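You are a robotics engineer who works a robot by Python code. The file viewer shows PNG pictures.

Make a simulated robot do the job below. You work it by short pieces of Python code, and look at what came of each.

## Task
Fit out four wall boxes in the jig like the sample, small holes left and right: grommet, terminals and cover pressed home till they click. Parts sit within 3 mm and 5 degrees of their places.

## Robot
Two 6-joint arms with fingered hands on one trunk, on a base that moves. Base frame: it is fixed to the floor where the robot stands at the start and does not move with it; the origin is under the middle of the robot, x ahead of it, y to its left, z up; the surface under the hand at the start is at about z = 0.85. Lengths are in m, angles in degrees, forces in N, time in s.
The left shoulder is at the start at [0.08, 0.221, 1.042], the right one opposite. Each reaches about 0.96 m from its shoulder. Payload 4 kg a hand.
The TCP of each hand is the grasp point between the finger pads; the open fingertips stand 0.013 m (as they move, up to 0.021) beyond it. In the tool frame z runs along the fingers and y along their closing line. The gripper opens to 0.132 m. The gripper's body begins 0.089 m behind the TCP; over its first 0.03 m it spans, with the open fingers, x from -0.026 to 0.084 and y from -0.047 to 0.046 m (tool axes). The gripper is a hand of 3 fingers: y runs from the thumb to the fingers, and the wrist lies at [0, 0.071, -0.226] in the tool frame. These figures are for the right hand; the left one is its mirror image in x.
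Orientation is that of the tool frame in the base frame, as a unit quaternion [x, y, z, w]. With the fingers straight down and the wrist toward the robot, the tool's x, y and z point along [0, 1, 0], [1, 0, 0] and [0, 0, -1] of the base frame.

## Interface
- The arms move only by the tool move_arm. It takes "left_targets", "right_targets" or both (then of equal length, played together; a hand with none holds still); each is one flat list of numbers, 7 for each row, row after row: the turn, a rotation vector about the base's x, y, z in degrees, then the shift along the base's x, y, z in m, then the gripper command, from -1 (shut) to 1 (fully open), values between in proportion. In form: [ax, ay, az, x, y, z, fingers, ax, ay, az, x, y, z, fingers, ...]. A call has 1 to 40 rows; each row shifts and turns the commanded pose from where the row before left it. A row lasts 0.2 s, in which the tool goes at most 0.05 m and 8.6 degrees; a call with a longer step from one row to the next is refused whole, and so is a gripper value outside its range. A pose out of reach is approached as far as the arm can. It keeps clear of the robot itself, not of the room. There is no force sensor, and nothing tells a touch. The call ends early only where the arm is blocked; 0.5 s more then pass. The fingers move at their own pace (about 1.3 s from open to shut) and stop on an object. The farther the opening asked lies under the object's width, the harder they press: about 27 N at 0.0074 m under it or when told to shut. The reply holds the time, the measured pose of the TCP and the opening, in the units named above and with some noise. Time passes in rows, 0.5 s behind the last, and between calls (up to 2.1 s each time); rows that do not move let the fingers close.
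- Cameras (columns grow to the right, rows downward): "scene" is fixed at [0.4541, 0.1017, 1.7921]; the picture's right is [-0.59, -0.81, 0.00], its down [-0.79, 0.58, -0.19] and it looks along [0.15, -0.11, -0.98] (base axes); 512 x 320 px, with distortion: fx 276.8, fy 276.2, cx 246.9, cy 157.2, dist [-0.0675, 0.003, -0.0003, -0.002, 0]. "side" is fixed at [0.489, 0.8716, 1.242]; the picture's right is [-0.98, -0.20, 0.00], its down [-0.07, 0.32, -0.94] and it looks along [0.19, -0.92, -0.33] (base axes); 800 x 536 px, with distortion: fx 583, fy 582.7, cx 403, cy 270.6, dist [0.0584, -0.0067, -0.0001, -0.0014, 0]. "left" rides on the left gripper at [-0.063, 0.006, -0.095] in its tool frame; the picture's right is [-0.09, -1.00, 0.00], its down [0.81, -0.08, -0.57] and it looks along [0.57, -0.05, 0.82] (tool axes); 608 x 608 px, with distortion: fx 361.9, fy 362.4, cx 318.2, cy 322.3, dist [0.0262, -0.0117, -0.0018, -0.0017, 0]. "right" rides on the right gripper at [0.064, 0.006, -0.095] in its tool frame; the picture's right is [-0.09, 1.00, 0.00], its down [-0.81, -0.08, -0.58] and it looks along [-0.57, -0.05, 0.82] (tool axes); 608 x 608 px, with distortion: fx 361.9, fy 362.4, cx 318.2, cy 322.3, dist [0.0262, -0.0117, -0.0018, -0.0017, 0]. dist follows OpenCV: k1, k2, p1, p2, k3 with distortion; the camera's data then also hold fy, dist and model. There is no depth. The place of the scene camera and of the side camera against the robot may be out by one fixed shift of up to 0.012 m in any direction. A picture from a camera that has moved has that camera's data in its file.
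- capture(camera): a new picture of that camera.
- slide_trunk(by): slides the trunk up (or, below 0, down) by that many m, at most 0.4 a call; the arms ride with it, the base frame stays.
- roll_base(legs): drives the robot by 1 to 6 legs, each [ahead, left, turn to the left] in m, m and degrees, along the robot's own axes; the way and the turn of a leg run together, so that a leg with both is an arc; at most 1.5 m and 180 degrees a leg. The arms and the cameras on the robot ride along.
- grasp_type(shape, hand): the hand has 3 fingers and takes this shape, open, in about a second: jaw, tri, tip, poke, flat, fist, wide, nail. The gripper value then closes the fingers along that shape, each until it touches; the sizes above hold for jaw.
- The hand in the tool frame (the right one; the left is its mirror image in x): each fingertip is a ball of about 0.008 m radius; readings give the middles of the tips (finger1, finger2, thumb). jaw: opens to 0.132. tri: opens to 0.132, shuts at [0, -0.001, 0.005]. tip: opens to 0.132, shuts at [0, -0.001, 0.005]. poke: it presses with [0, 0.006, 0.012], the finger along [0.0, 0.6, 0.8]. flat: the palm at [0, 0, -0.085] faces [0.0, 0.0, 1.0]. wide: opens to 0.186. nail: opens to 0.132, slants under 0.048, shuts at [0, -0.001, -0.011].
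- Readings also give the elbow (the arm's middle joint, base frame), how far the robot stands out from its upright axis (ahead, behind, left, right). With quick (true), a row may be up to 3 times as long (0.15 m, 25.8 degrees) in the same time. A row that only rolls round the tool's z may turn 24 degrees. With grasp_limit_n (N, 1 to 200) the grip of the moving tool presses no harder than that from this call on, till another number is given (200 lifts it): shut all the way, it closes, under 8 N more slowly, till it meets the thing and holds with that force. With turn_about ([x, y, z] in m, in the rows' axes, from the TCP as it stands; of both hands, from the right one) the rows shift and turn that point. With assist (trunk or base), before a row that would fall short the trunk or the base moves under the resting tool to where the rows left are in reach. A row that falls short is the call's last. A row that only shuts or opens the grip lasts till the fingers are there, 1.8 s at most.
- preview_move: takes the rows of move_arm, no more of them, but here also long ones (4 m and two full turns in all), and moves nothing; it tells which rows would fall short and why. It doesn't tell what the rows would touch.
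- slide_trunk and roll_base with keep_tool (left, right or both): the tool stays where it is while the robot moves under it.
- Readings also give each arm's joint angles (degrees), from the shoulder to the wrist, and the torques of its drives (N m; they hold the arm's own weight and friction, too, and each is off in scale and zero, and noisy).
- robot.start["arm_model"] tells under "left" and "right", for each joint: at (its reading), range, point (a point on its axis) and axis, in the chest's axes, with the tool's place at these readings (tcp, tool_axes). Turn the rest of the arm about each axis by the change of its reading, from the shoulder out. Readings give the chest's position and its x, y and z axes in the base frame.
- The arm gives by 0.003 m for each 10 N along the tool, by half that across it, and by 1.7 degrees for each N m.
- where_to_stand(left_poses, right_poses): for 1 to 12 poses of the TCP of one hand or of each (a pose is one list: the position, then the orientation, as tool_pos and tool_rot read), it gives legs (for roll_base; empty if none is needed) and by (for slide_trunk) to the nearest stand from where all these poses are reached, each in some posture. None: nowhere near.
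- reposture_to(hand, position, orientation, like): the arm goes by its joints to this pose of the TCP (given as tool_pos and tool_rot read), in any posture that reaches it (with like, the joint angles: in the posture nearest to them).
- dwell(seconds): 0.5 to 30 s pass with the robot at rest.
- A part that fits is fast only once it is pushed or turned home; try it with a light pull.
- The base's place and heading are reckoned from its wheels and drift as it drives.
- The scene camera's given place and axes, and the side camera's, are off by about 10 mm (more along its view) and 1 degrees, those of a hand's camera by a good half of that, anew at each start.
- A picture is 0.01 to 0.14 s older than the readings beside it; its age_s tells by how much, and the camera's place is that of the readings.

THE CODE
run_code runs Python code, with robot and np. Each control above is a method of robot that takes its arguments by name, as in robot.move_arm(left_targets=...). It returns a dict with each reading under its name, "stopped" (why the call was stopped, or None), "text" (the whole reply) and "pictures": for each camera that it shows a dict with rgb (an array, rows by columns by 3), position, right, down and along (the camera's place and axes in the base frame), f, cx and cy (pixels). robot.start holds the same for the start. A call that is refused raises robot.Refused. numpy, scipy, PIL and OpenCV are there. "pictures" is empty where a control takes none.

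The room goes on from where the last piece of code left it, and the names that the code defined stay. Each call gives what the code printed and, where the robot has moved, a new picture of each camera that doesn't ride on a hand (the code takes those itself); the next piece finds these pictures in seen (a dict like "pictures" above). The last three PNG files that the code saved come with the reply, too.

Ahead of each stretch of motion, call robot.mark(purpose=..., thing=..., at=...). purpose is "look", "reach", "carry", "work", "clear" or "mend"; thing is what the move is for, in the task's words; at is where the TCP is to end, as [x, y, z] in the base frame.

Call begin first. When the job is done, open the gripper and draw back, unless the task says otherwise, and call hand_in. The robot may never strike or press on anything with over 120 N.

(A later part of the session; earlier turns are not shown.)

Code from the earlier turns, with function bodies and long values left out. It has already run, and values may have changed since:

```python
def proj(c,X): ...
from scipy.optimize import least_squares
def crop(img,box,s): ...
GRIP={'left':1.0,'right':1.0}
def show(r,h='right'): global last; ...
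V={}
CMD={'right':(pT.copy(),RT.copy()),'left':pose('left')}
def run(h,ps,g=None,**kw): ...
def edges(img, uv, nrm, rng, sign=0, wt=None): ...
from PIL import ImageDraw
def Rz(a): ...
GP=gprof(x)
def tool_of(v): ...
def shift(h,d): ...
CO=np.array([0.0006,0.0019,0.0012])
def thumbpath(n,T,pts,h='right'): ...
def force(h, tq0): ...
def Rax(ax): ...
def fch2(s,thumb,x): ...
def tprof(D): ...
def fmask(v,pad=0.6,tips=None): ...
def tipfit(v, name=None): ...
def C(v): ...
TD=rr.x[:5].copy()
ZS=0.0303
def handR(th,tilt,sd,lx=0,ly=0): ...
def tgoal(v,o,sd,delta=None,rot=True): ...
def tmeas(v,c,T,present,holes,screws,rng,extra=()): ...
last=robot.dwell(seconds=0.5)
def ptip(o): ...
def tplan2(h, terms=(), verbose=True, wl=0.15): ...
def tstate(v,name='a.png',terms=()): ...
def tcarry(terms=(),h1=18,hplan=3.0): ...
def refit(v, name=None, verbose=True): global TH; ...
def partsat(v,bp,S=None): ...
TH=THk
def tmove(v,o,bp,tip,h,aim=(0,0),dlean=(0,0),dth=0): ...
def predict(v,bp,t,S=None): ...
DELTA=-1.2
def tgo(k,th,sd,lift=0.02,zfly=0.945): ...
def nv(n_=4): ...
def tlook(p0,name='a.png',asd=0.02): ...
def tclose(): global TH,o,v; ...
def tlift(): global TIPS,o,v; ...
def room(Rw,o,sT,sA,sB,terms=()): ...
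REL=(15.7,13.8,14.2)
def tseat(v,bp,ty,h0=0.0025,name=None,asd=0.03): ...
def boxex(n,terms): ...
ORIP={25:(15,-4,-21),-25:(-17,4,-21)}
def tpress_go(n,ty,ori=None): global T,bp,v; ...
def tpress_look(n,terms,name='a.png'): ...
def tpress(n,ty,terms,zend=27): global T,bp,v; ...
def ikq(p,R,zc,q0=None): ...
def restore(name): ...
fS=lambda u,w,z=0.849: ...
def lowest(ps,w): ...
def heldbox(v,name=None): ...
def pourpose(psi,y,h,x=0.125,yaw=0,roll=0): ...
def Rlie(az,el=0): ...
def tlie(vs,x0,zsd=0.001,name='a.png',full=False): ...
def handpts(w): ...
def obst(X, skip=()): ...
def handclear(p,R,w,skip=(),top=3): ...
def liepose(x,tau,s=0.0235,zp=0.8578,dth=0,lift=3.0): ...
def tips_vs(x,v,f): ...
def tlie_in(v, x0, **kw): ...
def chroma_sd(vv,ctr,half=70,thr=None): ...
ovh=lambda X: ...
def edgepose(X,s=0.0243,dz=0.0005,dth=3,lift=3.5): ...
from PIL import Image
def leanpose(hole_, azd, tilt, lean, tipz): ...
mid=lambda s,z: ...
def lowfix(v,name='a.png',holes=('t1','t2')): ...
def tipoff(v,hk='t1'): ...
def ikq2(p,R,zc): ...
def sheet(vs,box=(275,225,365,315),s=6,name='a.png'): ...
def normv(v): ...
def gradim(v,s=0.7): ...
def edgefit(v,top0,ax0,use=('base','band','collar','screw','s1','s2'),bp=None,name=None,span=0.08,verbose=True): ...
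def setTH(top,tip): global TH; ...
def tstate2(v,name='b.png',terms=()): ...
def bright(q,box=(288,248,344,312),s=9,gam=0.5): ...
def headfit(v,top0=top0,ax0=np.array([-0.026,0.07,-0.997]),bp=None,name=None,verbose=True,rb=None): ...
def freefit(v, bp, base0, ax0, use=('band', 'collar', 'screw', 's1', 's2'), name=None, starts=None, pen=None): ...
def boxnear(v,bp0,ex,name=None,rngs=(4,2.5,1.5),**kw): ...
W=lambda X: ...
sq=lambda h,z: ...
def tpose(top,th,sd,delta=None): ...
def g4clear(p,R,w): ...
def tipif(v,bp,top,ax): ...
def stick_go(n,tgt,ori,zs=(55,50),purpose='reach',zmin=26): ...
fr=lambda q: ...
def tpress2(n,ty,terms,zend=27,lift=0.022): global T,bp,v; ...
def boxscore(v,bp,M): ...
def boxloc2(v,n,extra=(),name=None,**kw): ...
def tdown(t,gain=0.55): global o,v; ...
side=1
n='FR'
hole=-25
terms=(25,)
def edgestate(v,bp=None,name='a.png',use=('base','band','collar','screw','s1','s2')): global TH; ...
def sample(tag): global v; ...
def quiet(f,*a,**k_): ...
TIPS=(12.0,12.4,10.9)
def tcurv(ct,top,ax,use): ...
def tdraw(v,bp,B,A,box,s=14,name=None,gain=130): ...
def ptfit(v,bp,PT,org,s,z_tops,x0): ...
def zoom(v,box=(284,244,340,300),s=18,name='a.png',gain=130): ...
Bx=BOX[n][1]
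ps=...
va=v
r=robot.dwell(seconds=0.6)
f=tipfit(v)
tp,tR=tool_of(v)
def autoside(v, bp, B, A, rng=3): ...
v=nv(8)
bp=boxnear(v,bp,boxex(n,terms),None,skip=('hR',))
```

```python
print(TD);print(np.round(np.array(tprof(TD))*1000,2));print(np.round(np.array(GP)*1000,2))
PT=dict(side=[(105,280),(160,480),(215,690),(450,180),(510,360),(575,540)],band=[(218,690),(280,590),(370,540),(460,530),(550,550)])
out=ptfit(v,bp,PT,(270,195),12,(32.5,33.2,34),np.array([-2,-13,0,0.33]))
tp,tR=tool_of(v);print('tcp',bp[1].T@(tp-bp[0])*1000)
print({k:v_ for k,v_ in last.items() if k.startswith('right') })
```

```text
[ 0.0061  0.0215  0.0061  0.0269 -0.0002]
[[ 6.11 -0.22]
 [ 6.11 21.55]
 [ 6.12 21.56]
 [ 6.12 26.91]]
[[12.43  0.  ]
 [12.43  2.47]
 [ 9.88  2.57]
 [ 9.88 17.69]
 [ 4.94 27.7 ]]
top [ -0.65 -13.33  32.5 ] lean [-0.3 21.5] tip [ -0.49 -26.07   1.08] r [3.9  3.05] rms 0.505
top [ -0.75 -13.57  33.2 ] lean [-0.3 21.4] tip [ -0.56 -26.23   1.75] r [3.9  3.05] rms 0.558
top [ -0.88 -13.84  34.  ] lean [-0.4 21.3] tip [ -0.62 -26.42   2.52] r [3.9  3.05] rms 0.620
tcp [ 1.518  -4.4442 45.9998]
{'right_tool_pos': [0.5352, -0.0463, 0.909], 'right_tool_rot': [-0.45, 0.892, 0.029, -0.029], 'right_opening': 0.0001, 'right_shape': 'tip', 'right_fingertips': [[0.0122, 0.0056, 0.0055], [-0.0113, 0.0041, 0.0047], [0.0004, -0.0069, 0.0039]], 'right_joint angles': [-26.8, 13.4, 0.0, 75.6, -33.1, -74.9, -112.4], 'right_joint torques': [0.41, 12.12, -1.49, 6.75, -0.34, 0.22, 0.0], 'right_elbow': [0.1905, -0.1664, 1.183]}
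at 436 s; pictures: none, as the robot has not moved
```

```python
def refit(v,bp,B,A,zts=(32.5,),rng=3,draw=True,box=(270,195,350,275)):
    for r_ in (rng,2):
        E=autoside(v,bp,B,A,r_)
        PT=dict(side=np.r_[E['s1'],E['s2']],band=E['band'])
        PT={k_:p_ for k_,p_ in PT.items() if len(p_)}
        top=B+27*A
        out=ptfit(v,bp,PT,(0,0),1,zts,np.r_[top[:2],A[:2]/A[2]]);B,A=out[0]
    print({k_:len(e_) for k_,e_ in E.items()})
    if draw:
        im=tdraw(v,bp,B,A,box,12);d=ImageDraw.Draw(im)
        for k_,e_ in E.items():
            for x,y in (e_-np.array(box[:2])+.5)*12-.5: d.ellipse([x-2,y-2,x+2,y+2],fill='blue')
        im.save('a.png')
    return B,A,E
B,A,E=refit(v,bp,*out[0],zts=(32.5,31.5,33.5))
```

```text
top [ -0.82 -13.45  32.49] lean [-1.9 15.5] tip [  0.32 -22.61  -0.13] r [3.9  3.05] rms 1.117
code326:4: RuntimeWarning: invalid value encountered in arccos
  A=np.array([x[3],x[4],1.]);A/=np.linalg.norm(A);a=bp[1]@A;top=bp[0]+bp[1]@x[:3]/1000;R=Rax(a);p=top-a*0.027;cc=R.T@(c['position']-p);a0=np.arctan2(cc[1],cc[0]);da=np.arccos(.0061/np.hypot(*cc[:2]))
top [ -0.68 -13.1   31.49] lean [-2.  15.6] tip [  0.49 -22.34  -1.11] r [3.9  3.05] rms 1.064
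top [ -0.9  -13.77  33.48] lean [-1.7 15.5] tip [  0.11 -22.93   0.86] r [3.9  3.05] rms 1.172
top [ -0.95 -13.52  32.49] lean [-3.  11.6] tip [  0.82 -20.38  -0.66] r [3.9  3.05] rms 0.919
top [ -0.79 -13.19  31.49] lean [-3.  11.7] tip [  0.99 -20.09  -1.65] r [3.9  3.05] rms 0.880
top [ -1.09 -13.86  33.49] lean [-2.9 11.5] tip [  0.64 -20.68   0.33] r [3.9  3.05] rms 0.961
{'s1': 29, 's2': 16, 'band': 27, 'base': 9}
at 436 s; pictures: a.png
```

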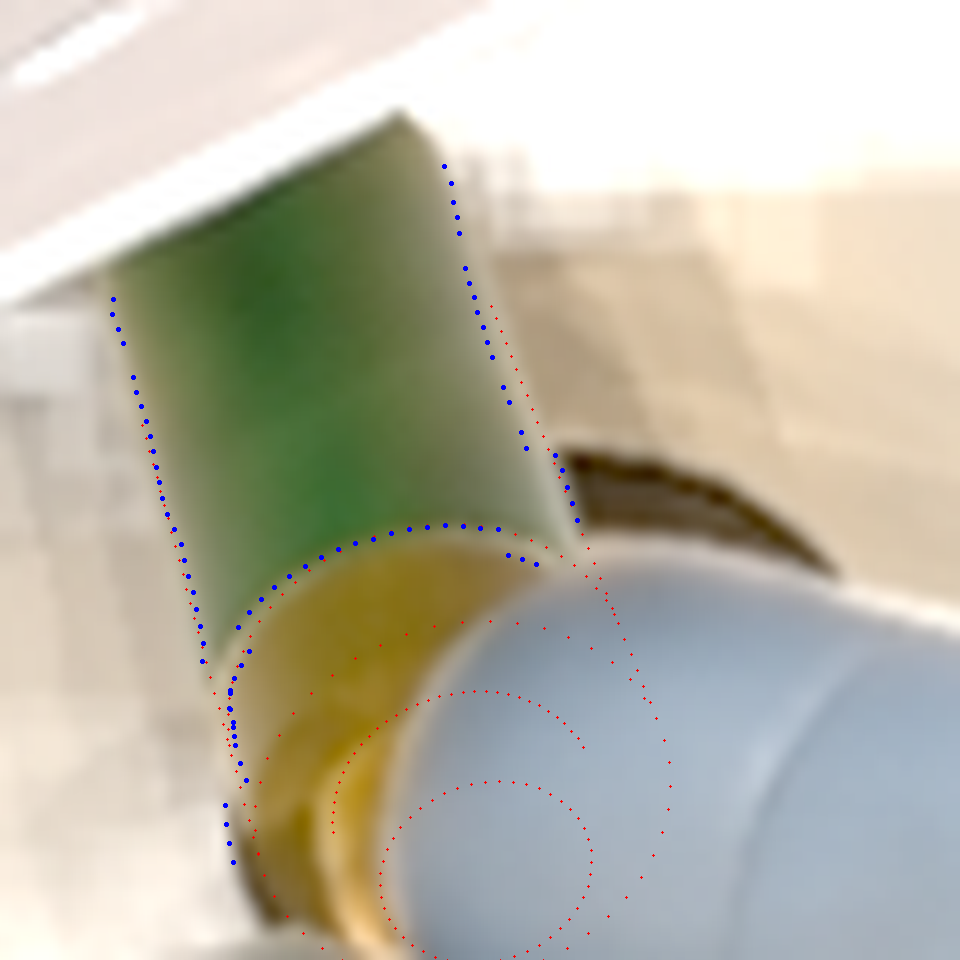

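```python
print(DELTA,TH,TIPS,REL,side)
Rw,o_=tplan2(7,terms)
print(Rw.round(3),o_)
for s,t,x in((TIPS[0],True,0),(TIPS[1],False,12),(TIPS[2],False,-12)):
    Q,r=fch2(s,t,x);X=o_+Q@Rw.T;print(X[[0,8,21]].round(1).tolist())
tp,tR=tool_of(v);Rb,ob=bp[1].T@tR,bp[1].T@(tp-bp[0])*1000;print(Rb.round(3),ob)
f_=tipfit(v);print(f_)
```

```text
-1.2 (array([ 0.006 , -0.0028,  0.03  ]), array([[-0.9997, -0.0028,  0.0242],
       [ 0.    ,  0.9935,  0.1136],
       [-0.0244,  0.1136, -0.9932]])) (12.0, 12.4, 10.9) (15.7, 13.8, 14.2) 1
   h 7 th, lean [-24.1  -3.    3. ] [  1.4 -17.2  44. ] [[0.7, 0.9, 1.3], [-0.8, 0.4, 1.3]]
[[-0.411 -0.909 -0.061]
 [-0.91   0.413 -0.027]
 [ 0.05   0.045 -0.998]] [  1.436  -17.2483  44.028 ]
[[12.1, -22.3, 39.2], [23.3, -26.5, 56.0], [43.0, -33.8, 83.7]]
[[-15.1, -23.2, 40.3], [-28.3, -16.1, 59.1], [-38.2, -9.9, 90.8]]
[[-3.8, -2.0, 39.0], [-17.3, 5.2, 57.6], [-27.5, 11.5, 89.4]]
[[-0.338 -0.937 -0.084]
 [-0.941  0.339  0.008]
 [ 0.021  0.081 -0.996]] [ 1.518  -4.4442 45.9998]
   tips A,B,T (y,z) [[4.72, 7.48], [4.16, 5.62], [-7.4, 4.1]] read [ 5.6  4.1 -6.9]
[[ 4.7179  7.4832]
 [ 4.1566  5.6198]
 [-7.4023  4.1008]]
at 436 s; pictures: none, as the robot has not moved
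```

```python
v=nv(24)
bp=boxnear(v,bp,boxex(n,terms),None,skip=('hR',))
print(bp)
box=(270,195,350,275)
img=V[v]['rgb']
im1=crop(img,box,12);im1.save('a.png')
# greenness: ratio image
g=(img[...,1]+2)/(img[...,0]*0.5+img[...,2]*0.5+2)
crop(np.dstack([np.clip((g-0.9)/0.3,0,1)*255]*3),box,12).save('b.png')
np.set_printoptions(linewidth=250)
for y in (206,208,210,214,220,226,232): print(y,img[y,298:320].mean(1).round().astype(int))
for y in (220,226,232,238,244,250): print(y,img[y,274:294].mean(1).round().astype(int))
```

```text
v258 FR box shift [ 0.01  0.02 -0.02] yaw 0.00 tilt [-0.12 -0.02] {'rim': (47, 0.06)}
(array([ 0.5339, -0.0431,  0.8624]), array([[ 0.9585,  0.285 , -0.0004],
       [-0.285 ,  0.9585,  0.0022],
       [ 0.001 , -0.002 ,  1.    ]]))
206 [ 89  59  37  27  30  35  41  67 107 129 130 133 135 136 133 138 149 158 154 154 153 153]
208 [ 18  21  24  26  30  34  38  45  65  98 103  96 107 116 111 112 131 146 146 146 146 146]
210 [ 19  20  22  24  27  31  35  40  49  67  83  81  97 114 108 108 120 136 137 136 136 136]
214 [17 18 20 21 24 27 31 35 40 47 58 66 69 81 78 75 79 81 85 89 88 87]
220 [15 16 17 19 21 23 25 28 31 35 40 48 59 62 55 55 56 56 57 61 64 67]
226 [15 16 18 20 21 23 24 26 28 30 33 36 41 49 60 64 53 51 51 51 53 54]
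232 [14 15 16 17 18 19 20 20 21 23 25 27 30 33 38 46 59 66 42 27 27 32]
220 [74 74 75 72 66 50 37 31 26 23 20 18 16 14 12 10  9 10 10 10]
226 [94 94 89 80 71 73 65 49 38 33 29 26 23 21 18 16 15 14 13 13]
232 [81 82 84 83 73 72 72 67 57 44 35 31 27 25 22 21 20 19 19 18]
238 [76 79 81 82 78 76 78 80 79 70 54 42 36 31 28 26 24 22 20 18]
244 [83 80 80 80 80 78 72 70 71 71 72 65 49 39 34 30 25 24 30 36]
250 [91 84 82 82 83 84 82 77 74 74 75 76 70 54 57 54 42 37 34 31]
at 436 s; pictures: a.png, b.png
```

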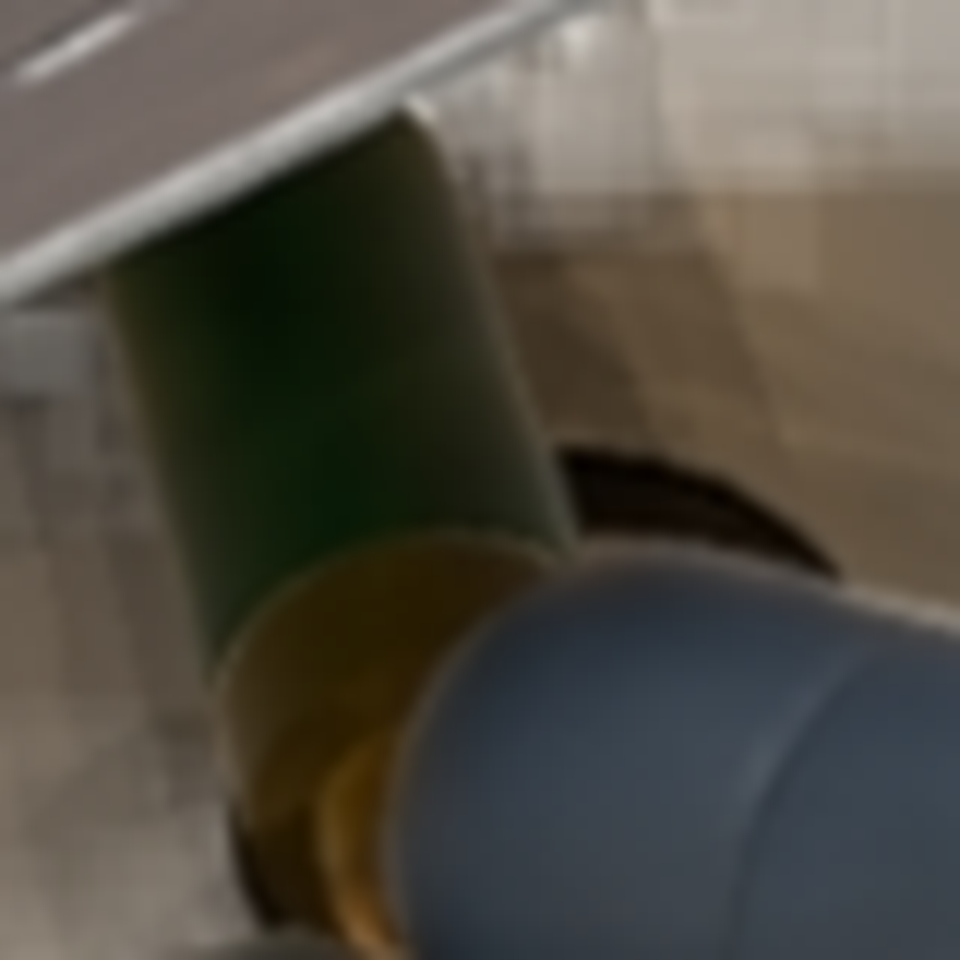

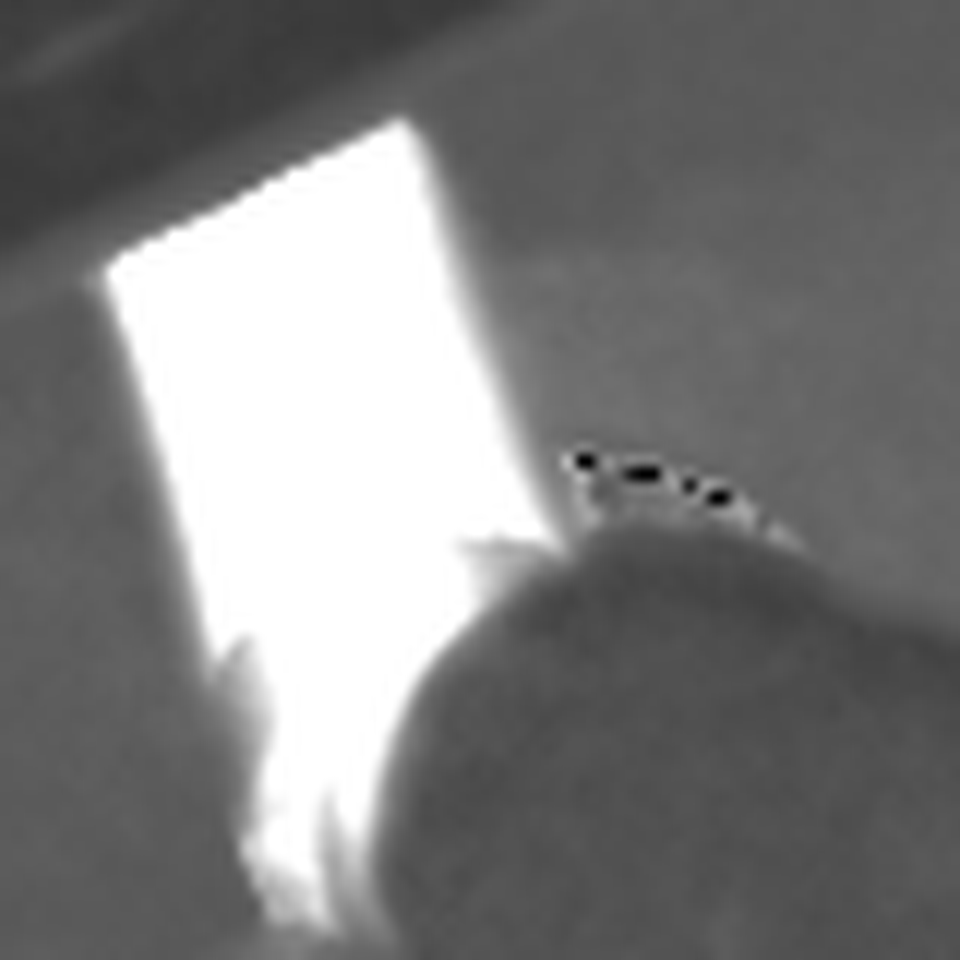

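```python
def ptfit2(v,bp,U,zts,x0,rfree=0.3,verbose=True):
    c=C(v);an=np.radians(np.arange(0,360,1.5))
    def curves(x):
        A=np.array([x[3],x[4],1.]);A/=np.linalg.norm(A);a=bp[1]@A;top=bp[0]+bp[1]@x[:3]/1000;R=Rax(a);p=top-a*0.027;cc=R.T@(c['position']-p);a0=np.arctan2(cc[1],cc[0]);da=np.arccos(min(.99,.0061/np.hypot(*cc[:2])))
        ring=lambda r,z,an_:proj(c,p+np.c_[r*np.cos(an_),r*np.sin(an_),0*an_+z]@R.T);zs=np.linspace(-0.002,0.03,200);rs=x[7]/1000
        return dict(collar=ring(.0061,.0269,an),base=ring(.0061,-.0002,a0+an*0.6-np.pi*0.6),band=ring(.0061,.0215,a0+an*0.6-np.pi*0.6),boss=ring(x[5]/1000,.0269,an),screw=ring(x[6]/1000,ZS,an),side=np.r_[ring(rs,zs,0*zs+a0+da),ring(rs,zs,0*zs+a0-da)]),A
    out=[]
    for zt in zts:
        def f(x):
            Cv,_=curves(x);r=[]
            for k_,u in U.items():
                u=np.array(u,float);L=Cv[k_];D=np.linalg.norm(u[:,None]-L[None],axis=2);i=np.clip(D.argmin(1),1,len(L)-2);tn=L[i+1]-L[i-1];tn/=np.linalg.norm(tn,axis=1,keepdims=True);e=u-L[i];r+=list(e[:,0]*tn[:,1]-e[:,1]*tn[:,0])
            return np.r_[r,(x[2]-zt)*10,(x[5]-3.9)*2,(x[6]-3.05)*2,(x[7]-6.1)*0.3/rfree]
        rr=least_squares(f,np.r_[x0[:2],zt,x0[2:],3.9,3.05,6.1],loss='soft_l1',f_scale=0.4,x_scale=[1,1,1,.05,.05,.3,.3,.3]);x=rr.x;A=curves(x)[1]
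        if verbose: print('top',x[:3].round(2),'lean',np.degrees(np.arcsin(A[:2])).round(1),'tip',(x[:3]-33.9*A).round(2),'r',x[5:].round(2),'rms %.3f'%np.sqrt(np.mean(rr.fun**2)))
        out.append((x[:3]-27*A,A))
    return out
px=lambda L,org=(270,195),s=12:np.array(org)+(np.array(L)+.5)/s-.5
U=dict(side=[(277.8,220),(279.3,226),(280.8,232),(282.3,238),(284.2,244),(285.7,250),(309.2,214),(311.3,220),(313.3,226),(315.6,232),(317.7,238)],band=px([(218,690),(250,625),(300,578),(370,540),(460,530),(550,550)]),base=px([(410,112),(432,135)]))
out=ptfit2(v,bp,U,(30,31.5,33),np.array([-1,-13,0,0.35]))
tdraw(v,bp,*out[1],box,12,'a.png');
```

```text
top [ -0.26 -12.44  30.  ] lean [-0.2 23.4] tip [ -0.15 -25.92  -1.11] r [3.9  3.05 6.25] rms 0.108
top [ -0.48 -12.96  31.5 ] lean [-0.3 22.8] tip [ -0.28 -26.1    0.25] r [3.9  3.05 6.19] rms 0.099
top [ -0.7  -13.47  33.  ] lean [-0.5 22.2] tip [ -0.42 -26.28   1.61] r [3.9  3.05 6.14] rms 0.095
at 436 s; pictures: a.png
```

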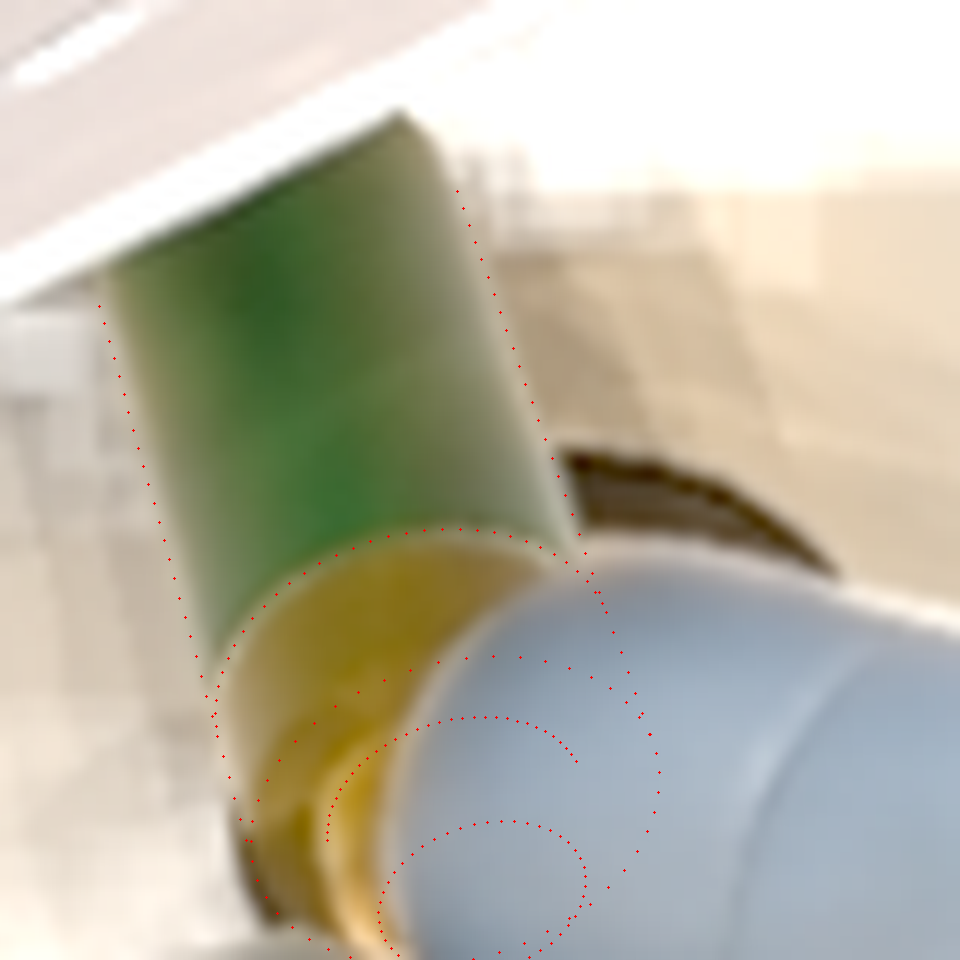

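```python
S_=(7.4,4.7,4.2)
print(partsat(v,bp,S_))
def boxstep(d,bp_=None,h='right'):
    R=(bp_ or bp)[1];return (CMD[h][0]+R@np.array(d,float)/1000,CMD[h][1])
for d in ([0.2,-4,-0.5],[0.4,-12,-1]): print(predict(v,bp,boxstep(d),S_))
tq0=np.array(last['right_joint torques'])
robot.mark(purpose='mend',thing='terminal',at=list(map(float,boxstep([0.4,-12,-0.8])[0])))
run('right',[boxstep([0,-0.5,-0.4]),boxstep([0.1,-2.2,-0.5]),boxstep([0.2,-4,-0.5])]);print(force('right',tq0))
b0=bp;v=nv(12);bp=boxnear(v,b0,boxex(n,terms),None,skip=('hR',))
tp,tR=tool_of(v);print('tcp',bp[1].T@(tp-bp[0])*1000)
zoom(v,box,12,'a.png');
```

```text
[[8.2, 17.1, 2.8, 4.4], [9.4, 14.4, 3.9, 8.8], [16.5, 15.9, 10.8, 4.7]]
[[7.7, 13.2, 4.7, 5.5], [9.3, 10.4, 5.2, 11.0], [16.5, 19.4, 9.2, 3.7]]
[[7.2, 5.6, 10.7, 10.3], [9.2, 2.4, 10.5, 17.0], [16.5, 24.8, 8.4, 3.2]]
stopped: None | t 437.3 | right [0.5352, -0.0501, 0.908] [-0.45, 0.892, 0.03, -0.028] open 0.0001 q [-26.4, 13.0, 0.0, 75.9, -33.0, -74.6, -112.7] chest [0.0022, -0.0003, 1.5417]
   meas-cmd mm [ 1.6 -1.5  0.2] deg [-0.09  0.14 -0.03] tq [0.08, 12.27, -1.73, 7.22, -0.33, 0.23, -0.04]
[ 0.997  -0.2835 -1.5275]
v259 FR box shift [-67.3   20.31   0.  ] yaw -0.00 tilt [ 0. -0.] {}
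tcp [74.5422 -9.1281 45.3052]
at 437 s; pictures: scene, side, a.png
```

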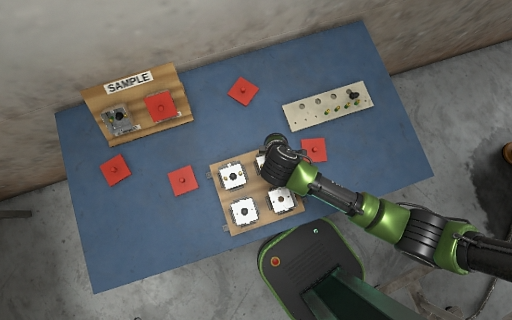

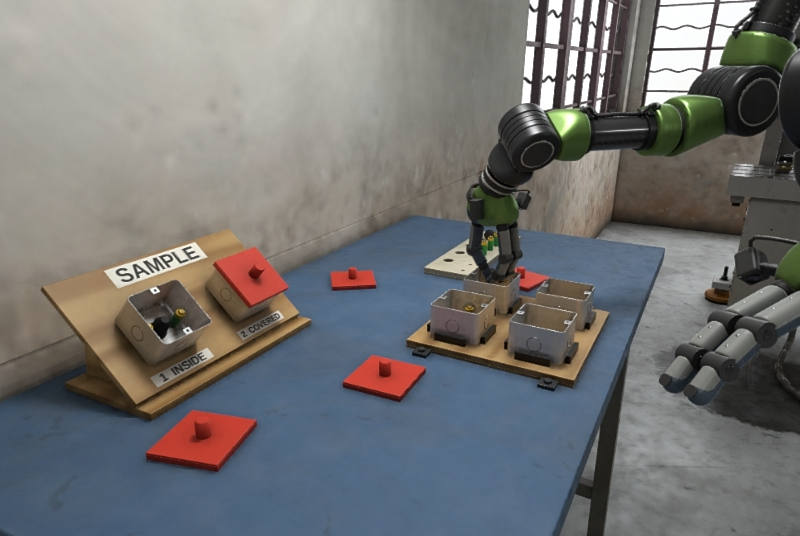

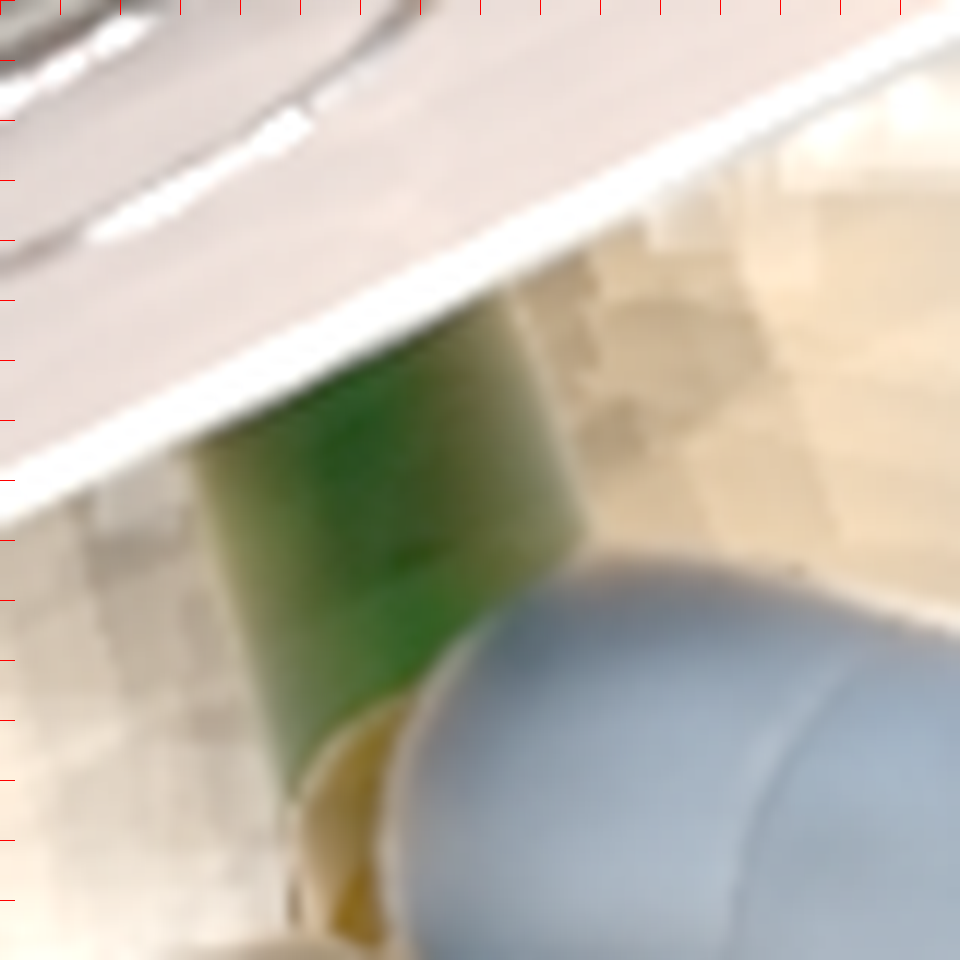

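```python
bp=b0
bp=boxloc2(v,n,boxex(n,terms),'b.png');print(bp[0]-b0[0])
tp,tR=tool_of(v);print('tcp',bp[1].T@(tp-bp[0])*1000)
tdraw(v,bp,*out[1],box,12,'a.png');
```

```text
v259 FR box moved (box axes) [ 2.37 -1.92  0.65] yaw -0.26 tilt [-0.05  0.11] score 1803
[ 0.0023 -0.0011  0.0006]
tcp [ 1.802  -8.4948 44.6686]
at 437 s; pictures: b.png, a.png
```

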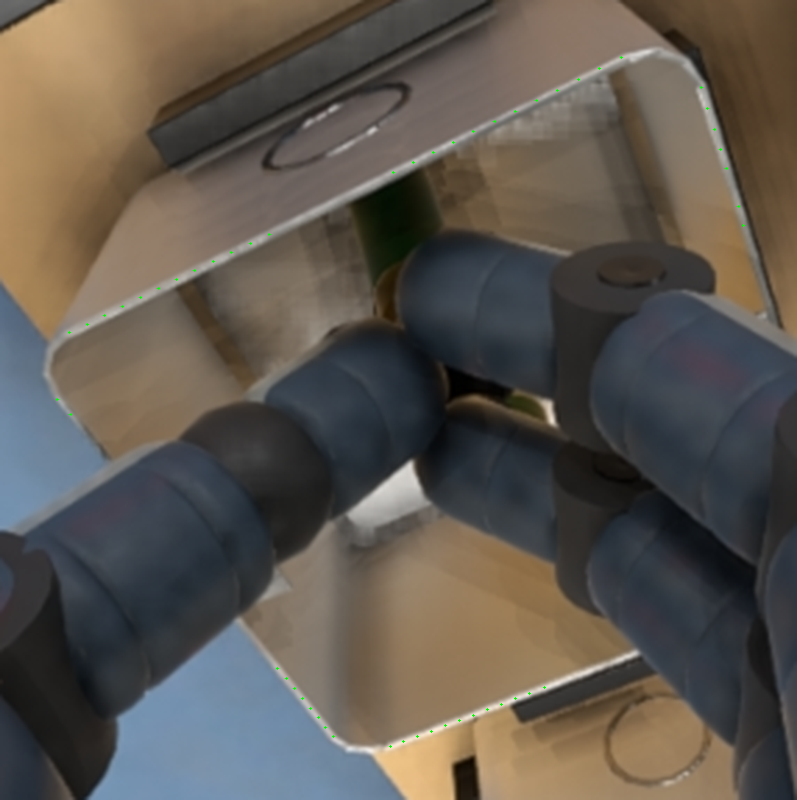

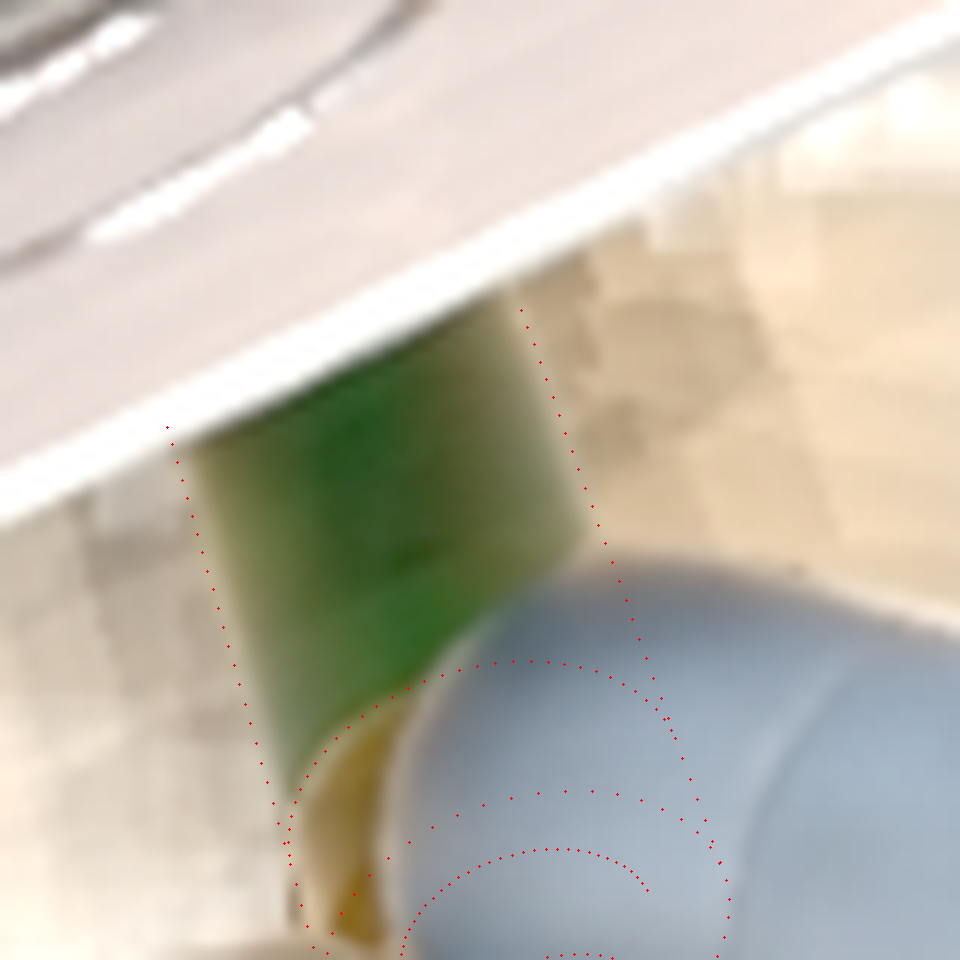

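```python
stick_go(n,(0,-11),ORIP[-25],zs=(55,50),purpose='mend')
v,bp,T=tpress_look(n,terms,'b.png')
c=C(v);m=proj(c,bp[0]+bp[1]@np.array([0,-.018,.018]))[0].astype(int);box=tuple(np.r_[m-45,m+45]);print(box)
im=tdraw(v,bp,*out[0],box,11,'a.png',gain=160)
```

```text
13 [ 9.7  7.7 13.2 19.6 21.8 23.6 24.3 22.5 20.2]
ik err 0.0000 min [ -27.   13.   76.  -33.  -92. -122.] max [ -27.   14.   84.  -18.  -75. -112.]
stopped: None | t 440.4 | right [0.4789, -0.0132, 0.9459] [-0.461, 0.868, 0.14, -0.117] open 0.1315 q [-27.1, 13.5, 0.0, 82.1, -18.7, -89.3, -121.1] chest [0.0023, -0.0001, 1.5417]
   meas-cmd mm [ 3.1 -2.3  1.9] deg [-0.42 -0.18  0.04] tq [-0.32, 11.97, -0.87, 6.31, -0.15, 0.15, 0.03]
v260 FR box moved (box axes) [ 1.57 -1.17  0.28] yaw -0.43 tilt [0.05 0.22] score 2017
   thumb ball in box [  1.57 -11.41  51.36]
(np.int64(60), np.int64(220), np.int64(150), np.int64(310))
at 440 s; pictures: scene, side, b.png, a.png
```

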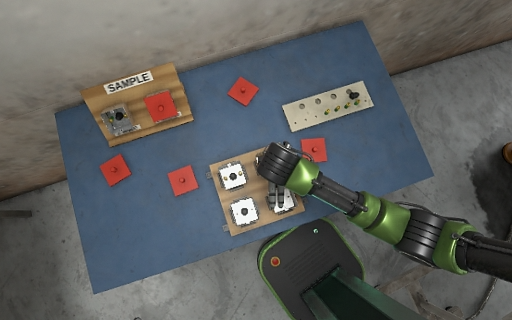

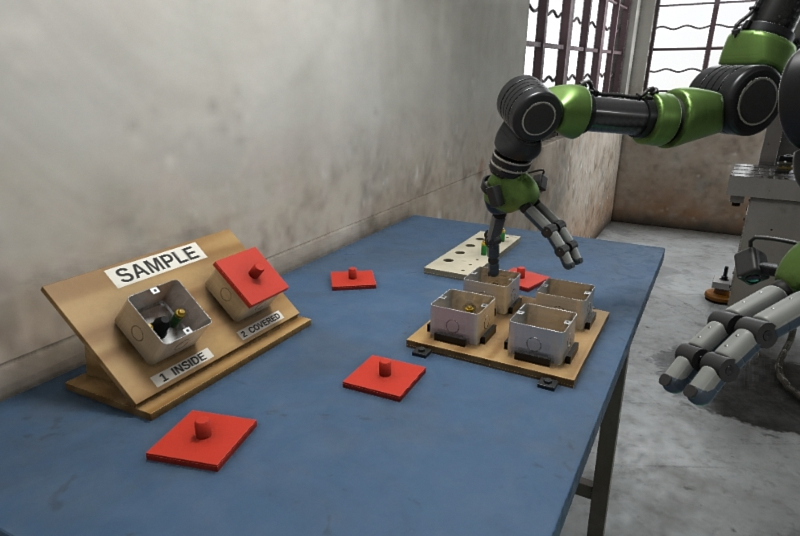

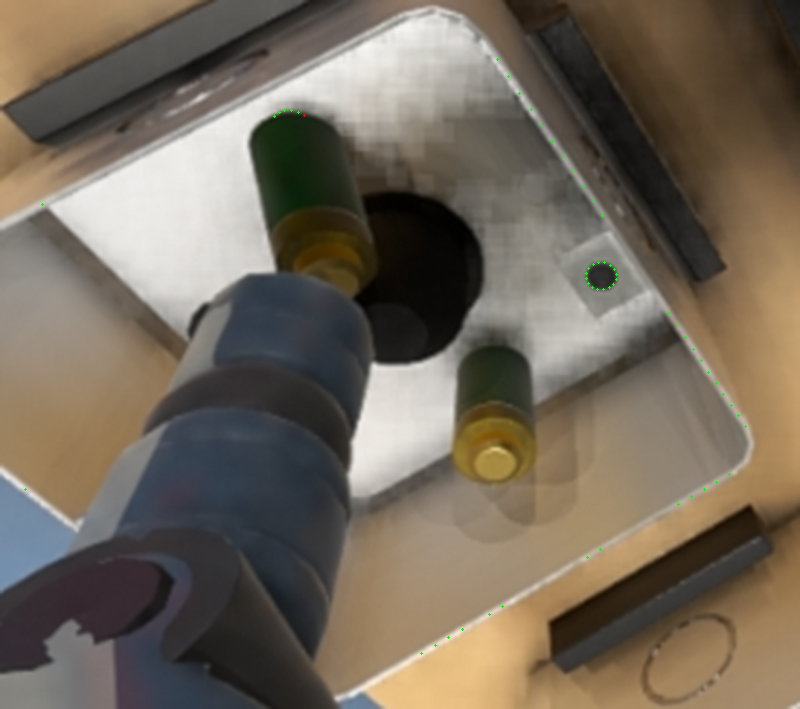

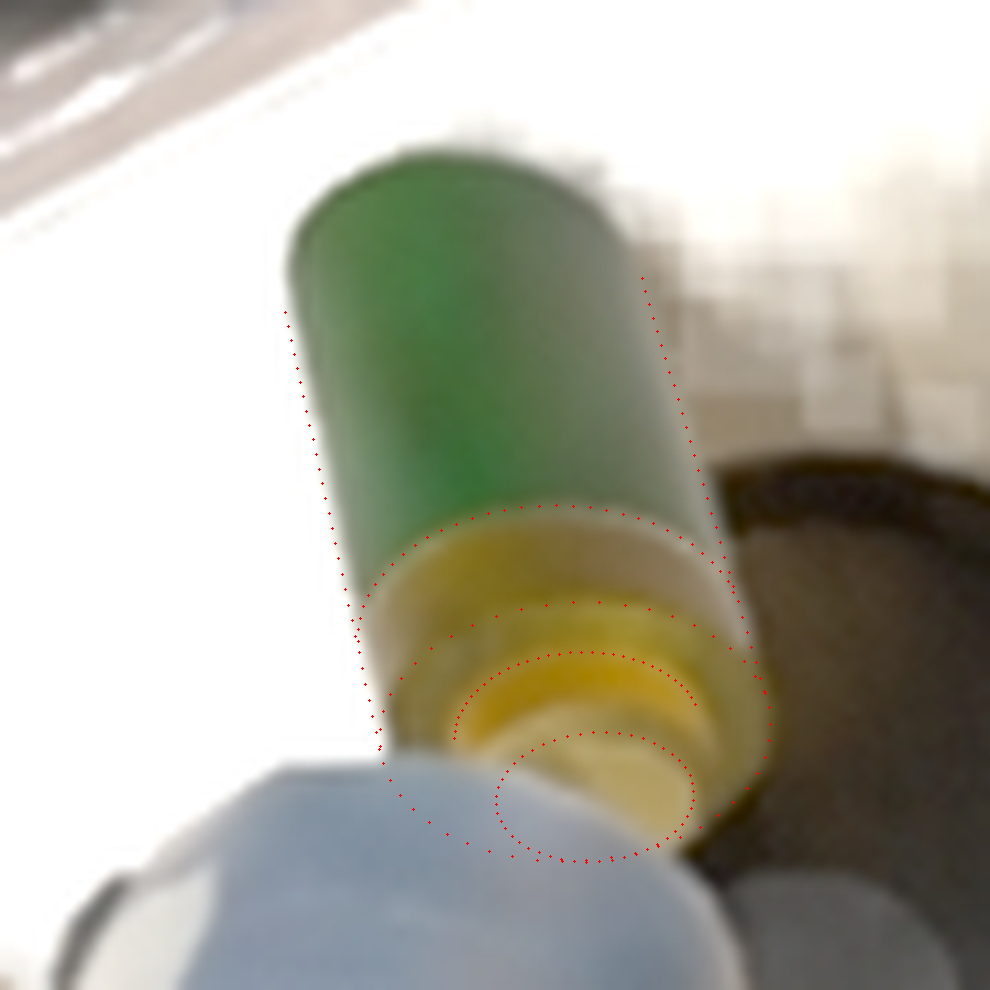

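```python
bp=boxnear(v,bp,boxex(n,terms),None,skip=('hR',))
def thumbin(v,bp): tp,tR=tool_of(v);return bp[1].T@(tp+tR@np.array([0,-0.0749,0.004])-bp[0])*1000
T=thumbin(v,bp);print(T)
o2=(60,220)
U=dict(side=px([(290,290),(315,410),(345,545),(378,700),(632,255),(668,375),(715,480),(735,560)],o2,11),base=px([(292,240),(330,190),(400,155),(460,150),(540,168),(600,205)],o2,11),band=px([(365,610),(400,565),(470,520),(560,505),(650,522),(715,570)],o2,11),collar=px([(772,720),(762,770),(720,822)],o2,11),screw=px([(692,790),(680,825),(650,742),(600,735)],o2,11))
out2=ptfit2(v,bp,U,(28.5,30,31.5,33),np.array([-1,-13,0,0.35]))
```

```text
v260 FR box shift [ 0.1   0.16 -0.15] yaw 0.03 tilt [-0.11 -0.01] {'lN': (16, 0.12), 'rim': (37, 0.05)}
[  1.5384 -11.4808  51.5337]
top [  0.12 -12.1   28.5 ] lean [ 0.1 24. ] tip [  0.06 -25.91  -2.46] r [3.9  2.95 6.04] rms 0.320
top [ -0.34 -12.46  30.  ] lean [-0.1 23.6] tip [ -0.3  -26.01  -1.07] r [3.9  2.94 5.98] rms 0.316
top [ -0.8  -12.82  31.5 ] lean [-0.2 23.1] tip [ -0.66 -26.12   0.32] r [3.9  2.94 5.93] rms 0.335
top [ -1.26 -13.18  33.  ] lean [-0.4 22.6] tip [ -1.03 -26.22   1.71] r [3.9  2.94 5.87] rms 0.373
at 440 s; pictures: none, as the robot has not moved
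```

```python
tq0=np.array(last['right_joint torques'])
ps=thumbpath(n,T,[(0.2,-9.8,47),(-0.3,-9.1,43),(-0.6,-9.0,39.8)])
robot.mark(purpose='mend',thing='terminal',at=list(map(float,thumbpath(n,T,[(0,-24,40)])[0][0])))
run('right',ps);print(force('right',tq0))
def relook(B=None,A=None,nn=8,s=11,gain=160,skip=None):
    global v,bp,T,box
    b0=bp;v=nv(nn);bp=boxnear(v,b0,boxex(n,terms),None,skip=skip or (('hL',) if hole>0 else ('hR',)))
    if np.linalg.norm(bp[0]-b0[0])>0.003: bp=boxloc2(v,n,boxex(n,terms),None,skip=('hL',) if hole>0 else ('hR',))
    T=thumbin(v,bp);print('thumb',T.round(2))
    m=proj(C(v),bp[0]+bp[1]@np.array([0,hole/1000*0.85,.018]))[0].astype(int);box=tuple(int(q) for q in np.r_[m-45,m+45]);print(box)
    if B is not None: tdraw(v,bp,B,A,box,s,'a.png',gain=gain)
    else: zoom(v,box,s,'a.png',gain=gain)
relook(*out2[1])
```

```text
stopped: None | t 441.5 | right [0.4753, -0.0121, 0.934] [-0.461, 0.869, 0.14, -0.116] open 0.1315 q [-27.5, 13.5, 0.0, 80.3, -18.9, -87.6, -120.1] chest [0.002, -0.0001, 1.5417]
   meas-cmd mm [ 0.9 -4.2  1.8] deg [-0.38 -0.29 -0.03] tq [0.15, 11.37, -1.43, 6.13, -0.16, 0.08, -0.02]
[0.1839 1.0357 0.3328]
v261 FR box shift [ 1.82  1.25 -4.59] yaw 0.30 tilt [-0.01 -0.  ] {'lN': (7, 0.23), 'rim': (9, 0.15)}
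v261 FR box moved (box axes) [-0.03 -2.26 -0.25] yaw -0.31 tilt [-0.04 -0.  ] score 1770
thumb [ -0.95 -10.12  40.6 ]
(42, 223, 132, 313)
at 442 s; pictures: scene, side, a.png
```

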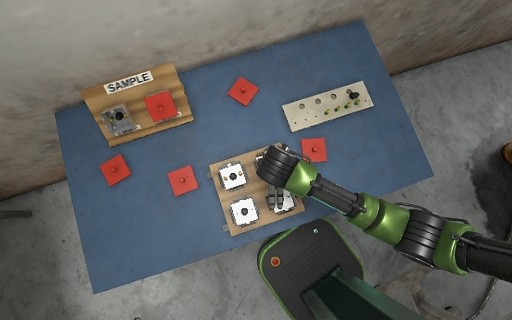

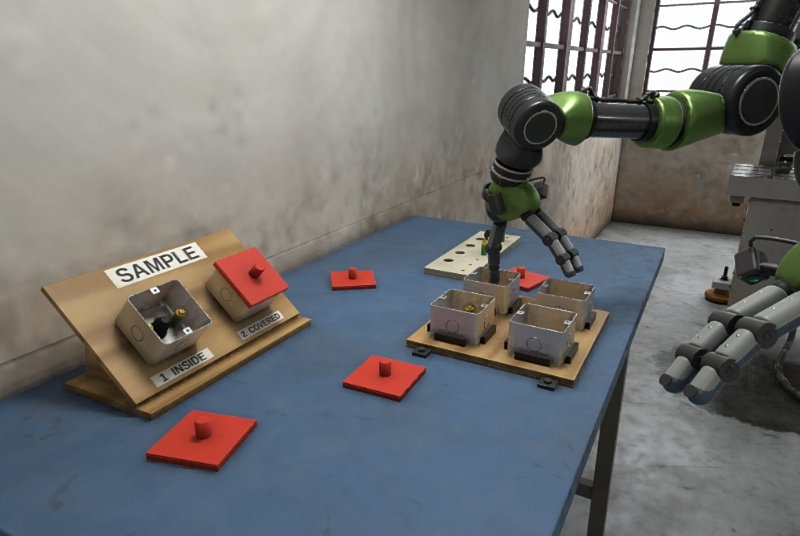

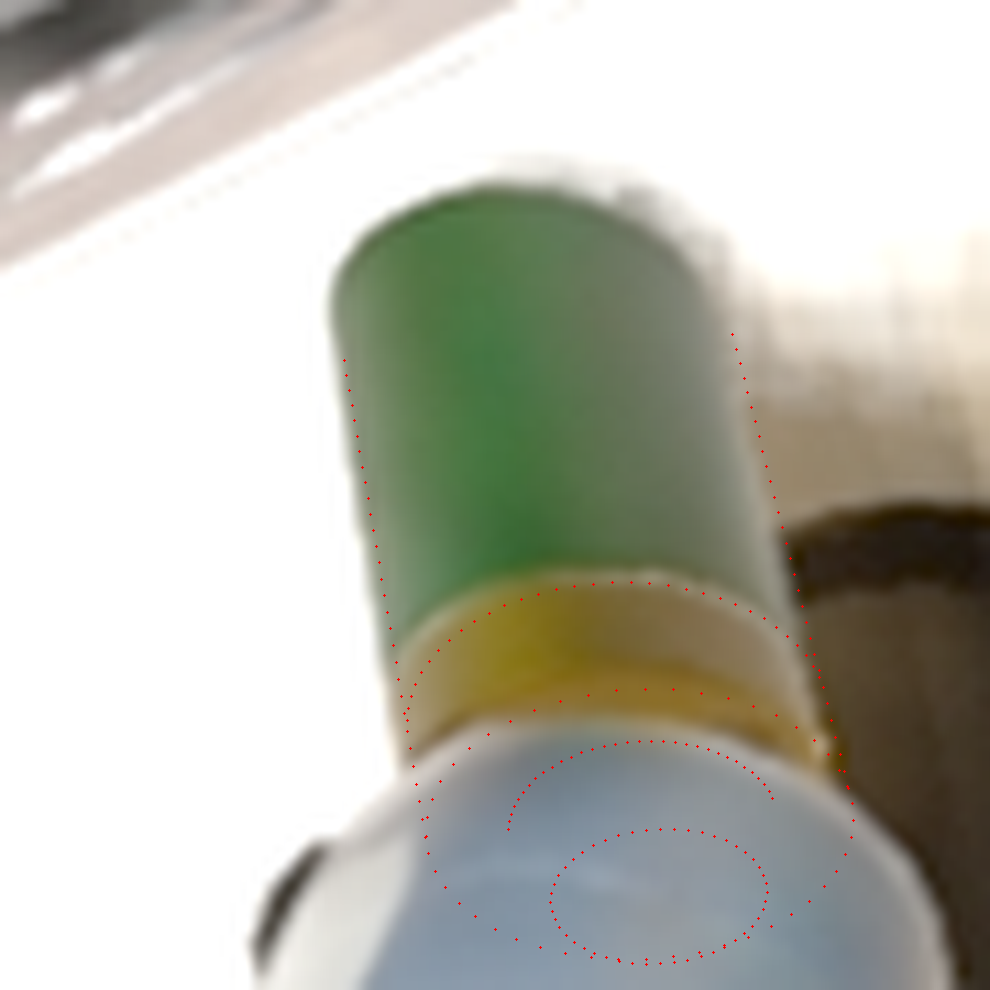

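```python
print(last['right_fingertips'])
ps=thumbpath(n,T,[(-0.9,-10.2,38.9),(-0.8,-12.5,39.0),(-0.7,-16,39.4),(-0.6,-19.5,39.6),(-0.5,-22.5,39.6),(-0.5,-23.8,39.6)])
run('right',ps);print(force('right',tq0),last['right_fingertips'])
relook(np.array([0,-25,3.75]),np.array([0,0,1.]))
```

```text
[[0.0115, 0.074, 0.0048], [-0.0123, 0.0744, 0.0048], [-0.0002, -0.076, 0.0037]]
stopped: None | t 443.1 | right [0.4727, -0.022, 0.9338] [-0.463, 0.868, 0.141, -0.116] open 0.1314 q [-26.4, 12.1, 0.0, 82.1, -18.6, -87.5, -121.4] chest [0.0023, 0.0003, 1.5417]
   meas-cmd mm [ 1.7 -0.9  2.6] deg [-0.24 -0.26  0.21] tq [1.02, 10.37, -1.09, 6.15, -0.28, -0.18, -0.14]
[ 1.1924  3.3842 -0.4437] [[0.0115, 0.074, 0.0048], [-0.0123, 0.0744, 0.0048], [0.0004, -0.0757, 0.0041]]
v262 FR box shift [ 0.74 -0.05  0.17] yaw -0.16 tilt [-0.1   0.14] {'lN': (16, 0.09), 'rim': (53, 0.02)}
thumb [ -0.62 -20.82  39.38]
(62, 245, 152, 335)
at 443 s; pictures: scene, side, a.png
```

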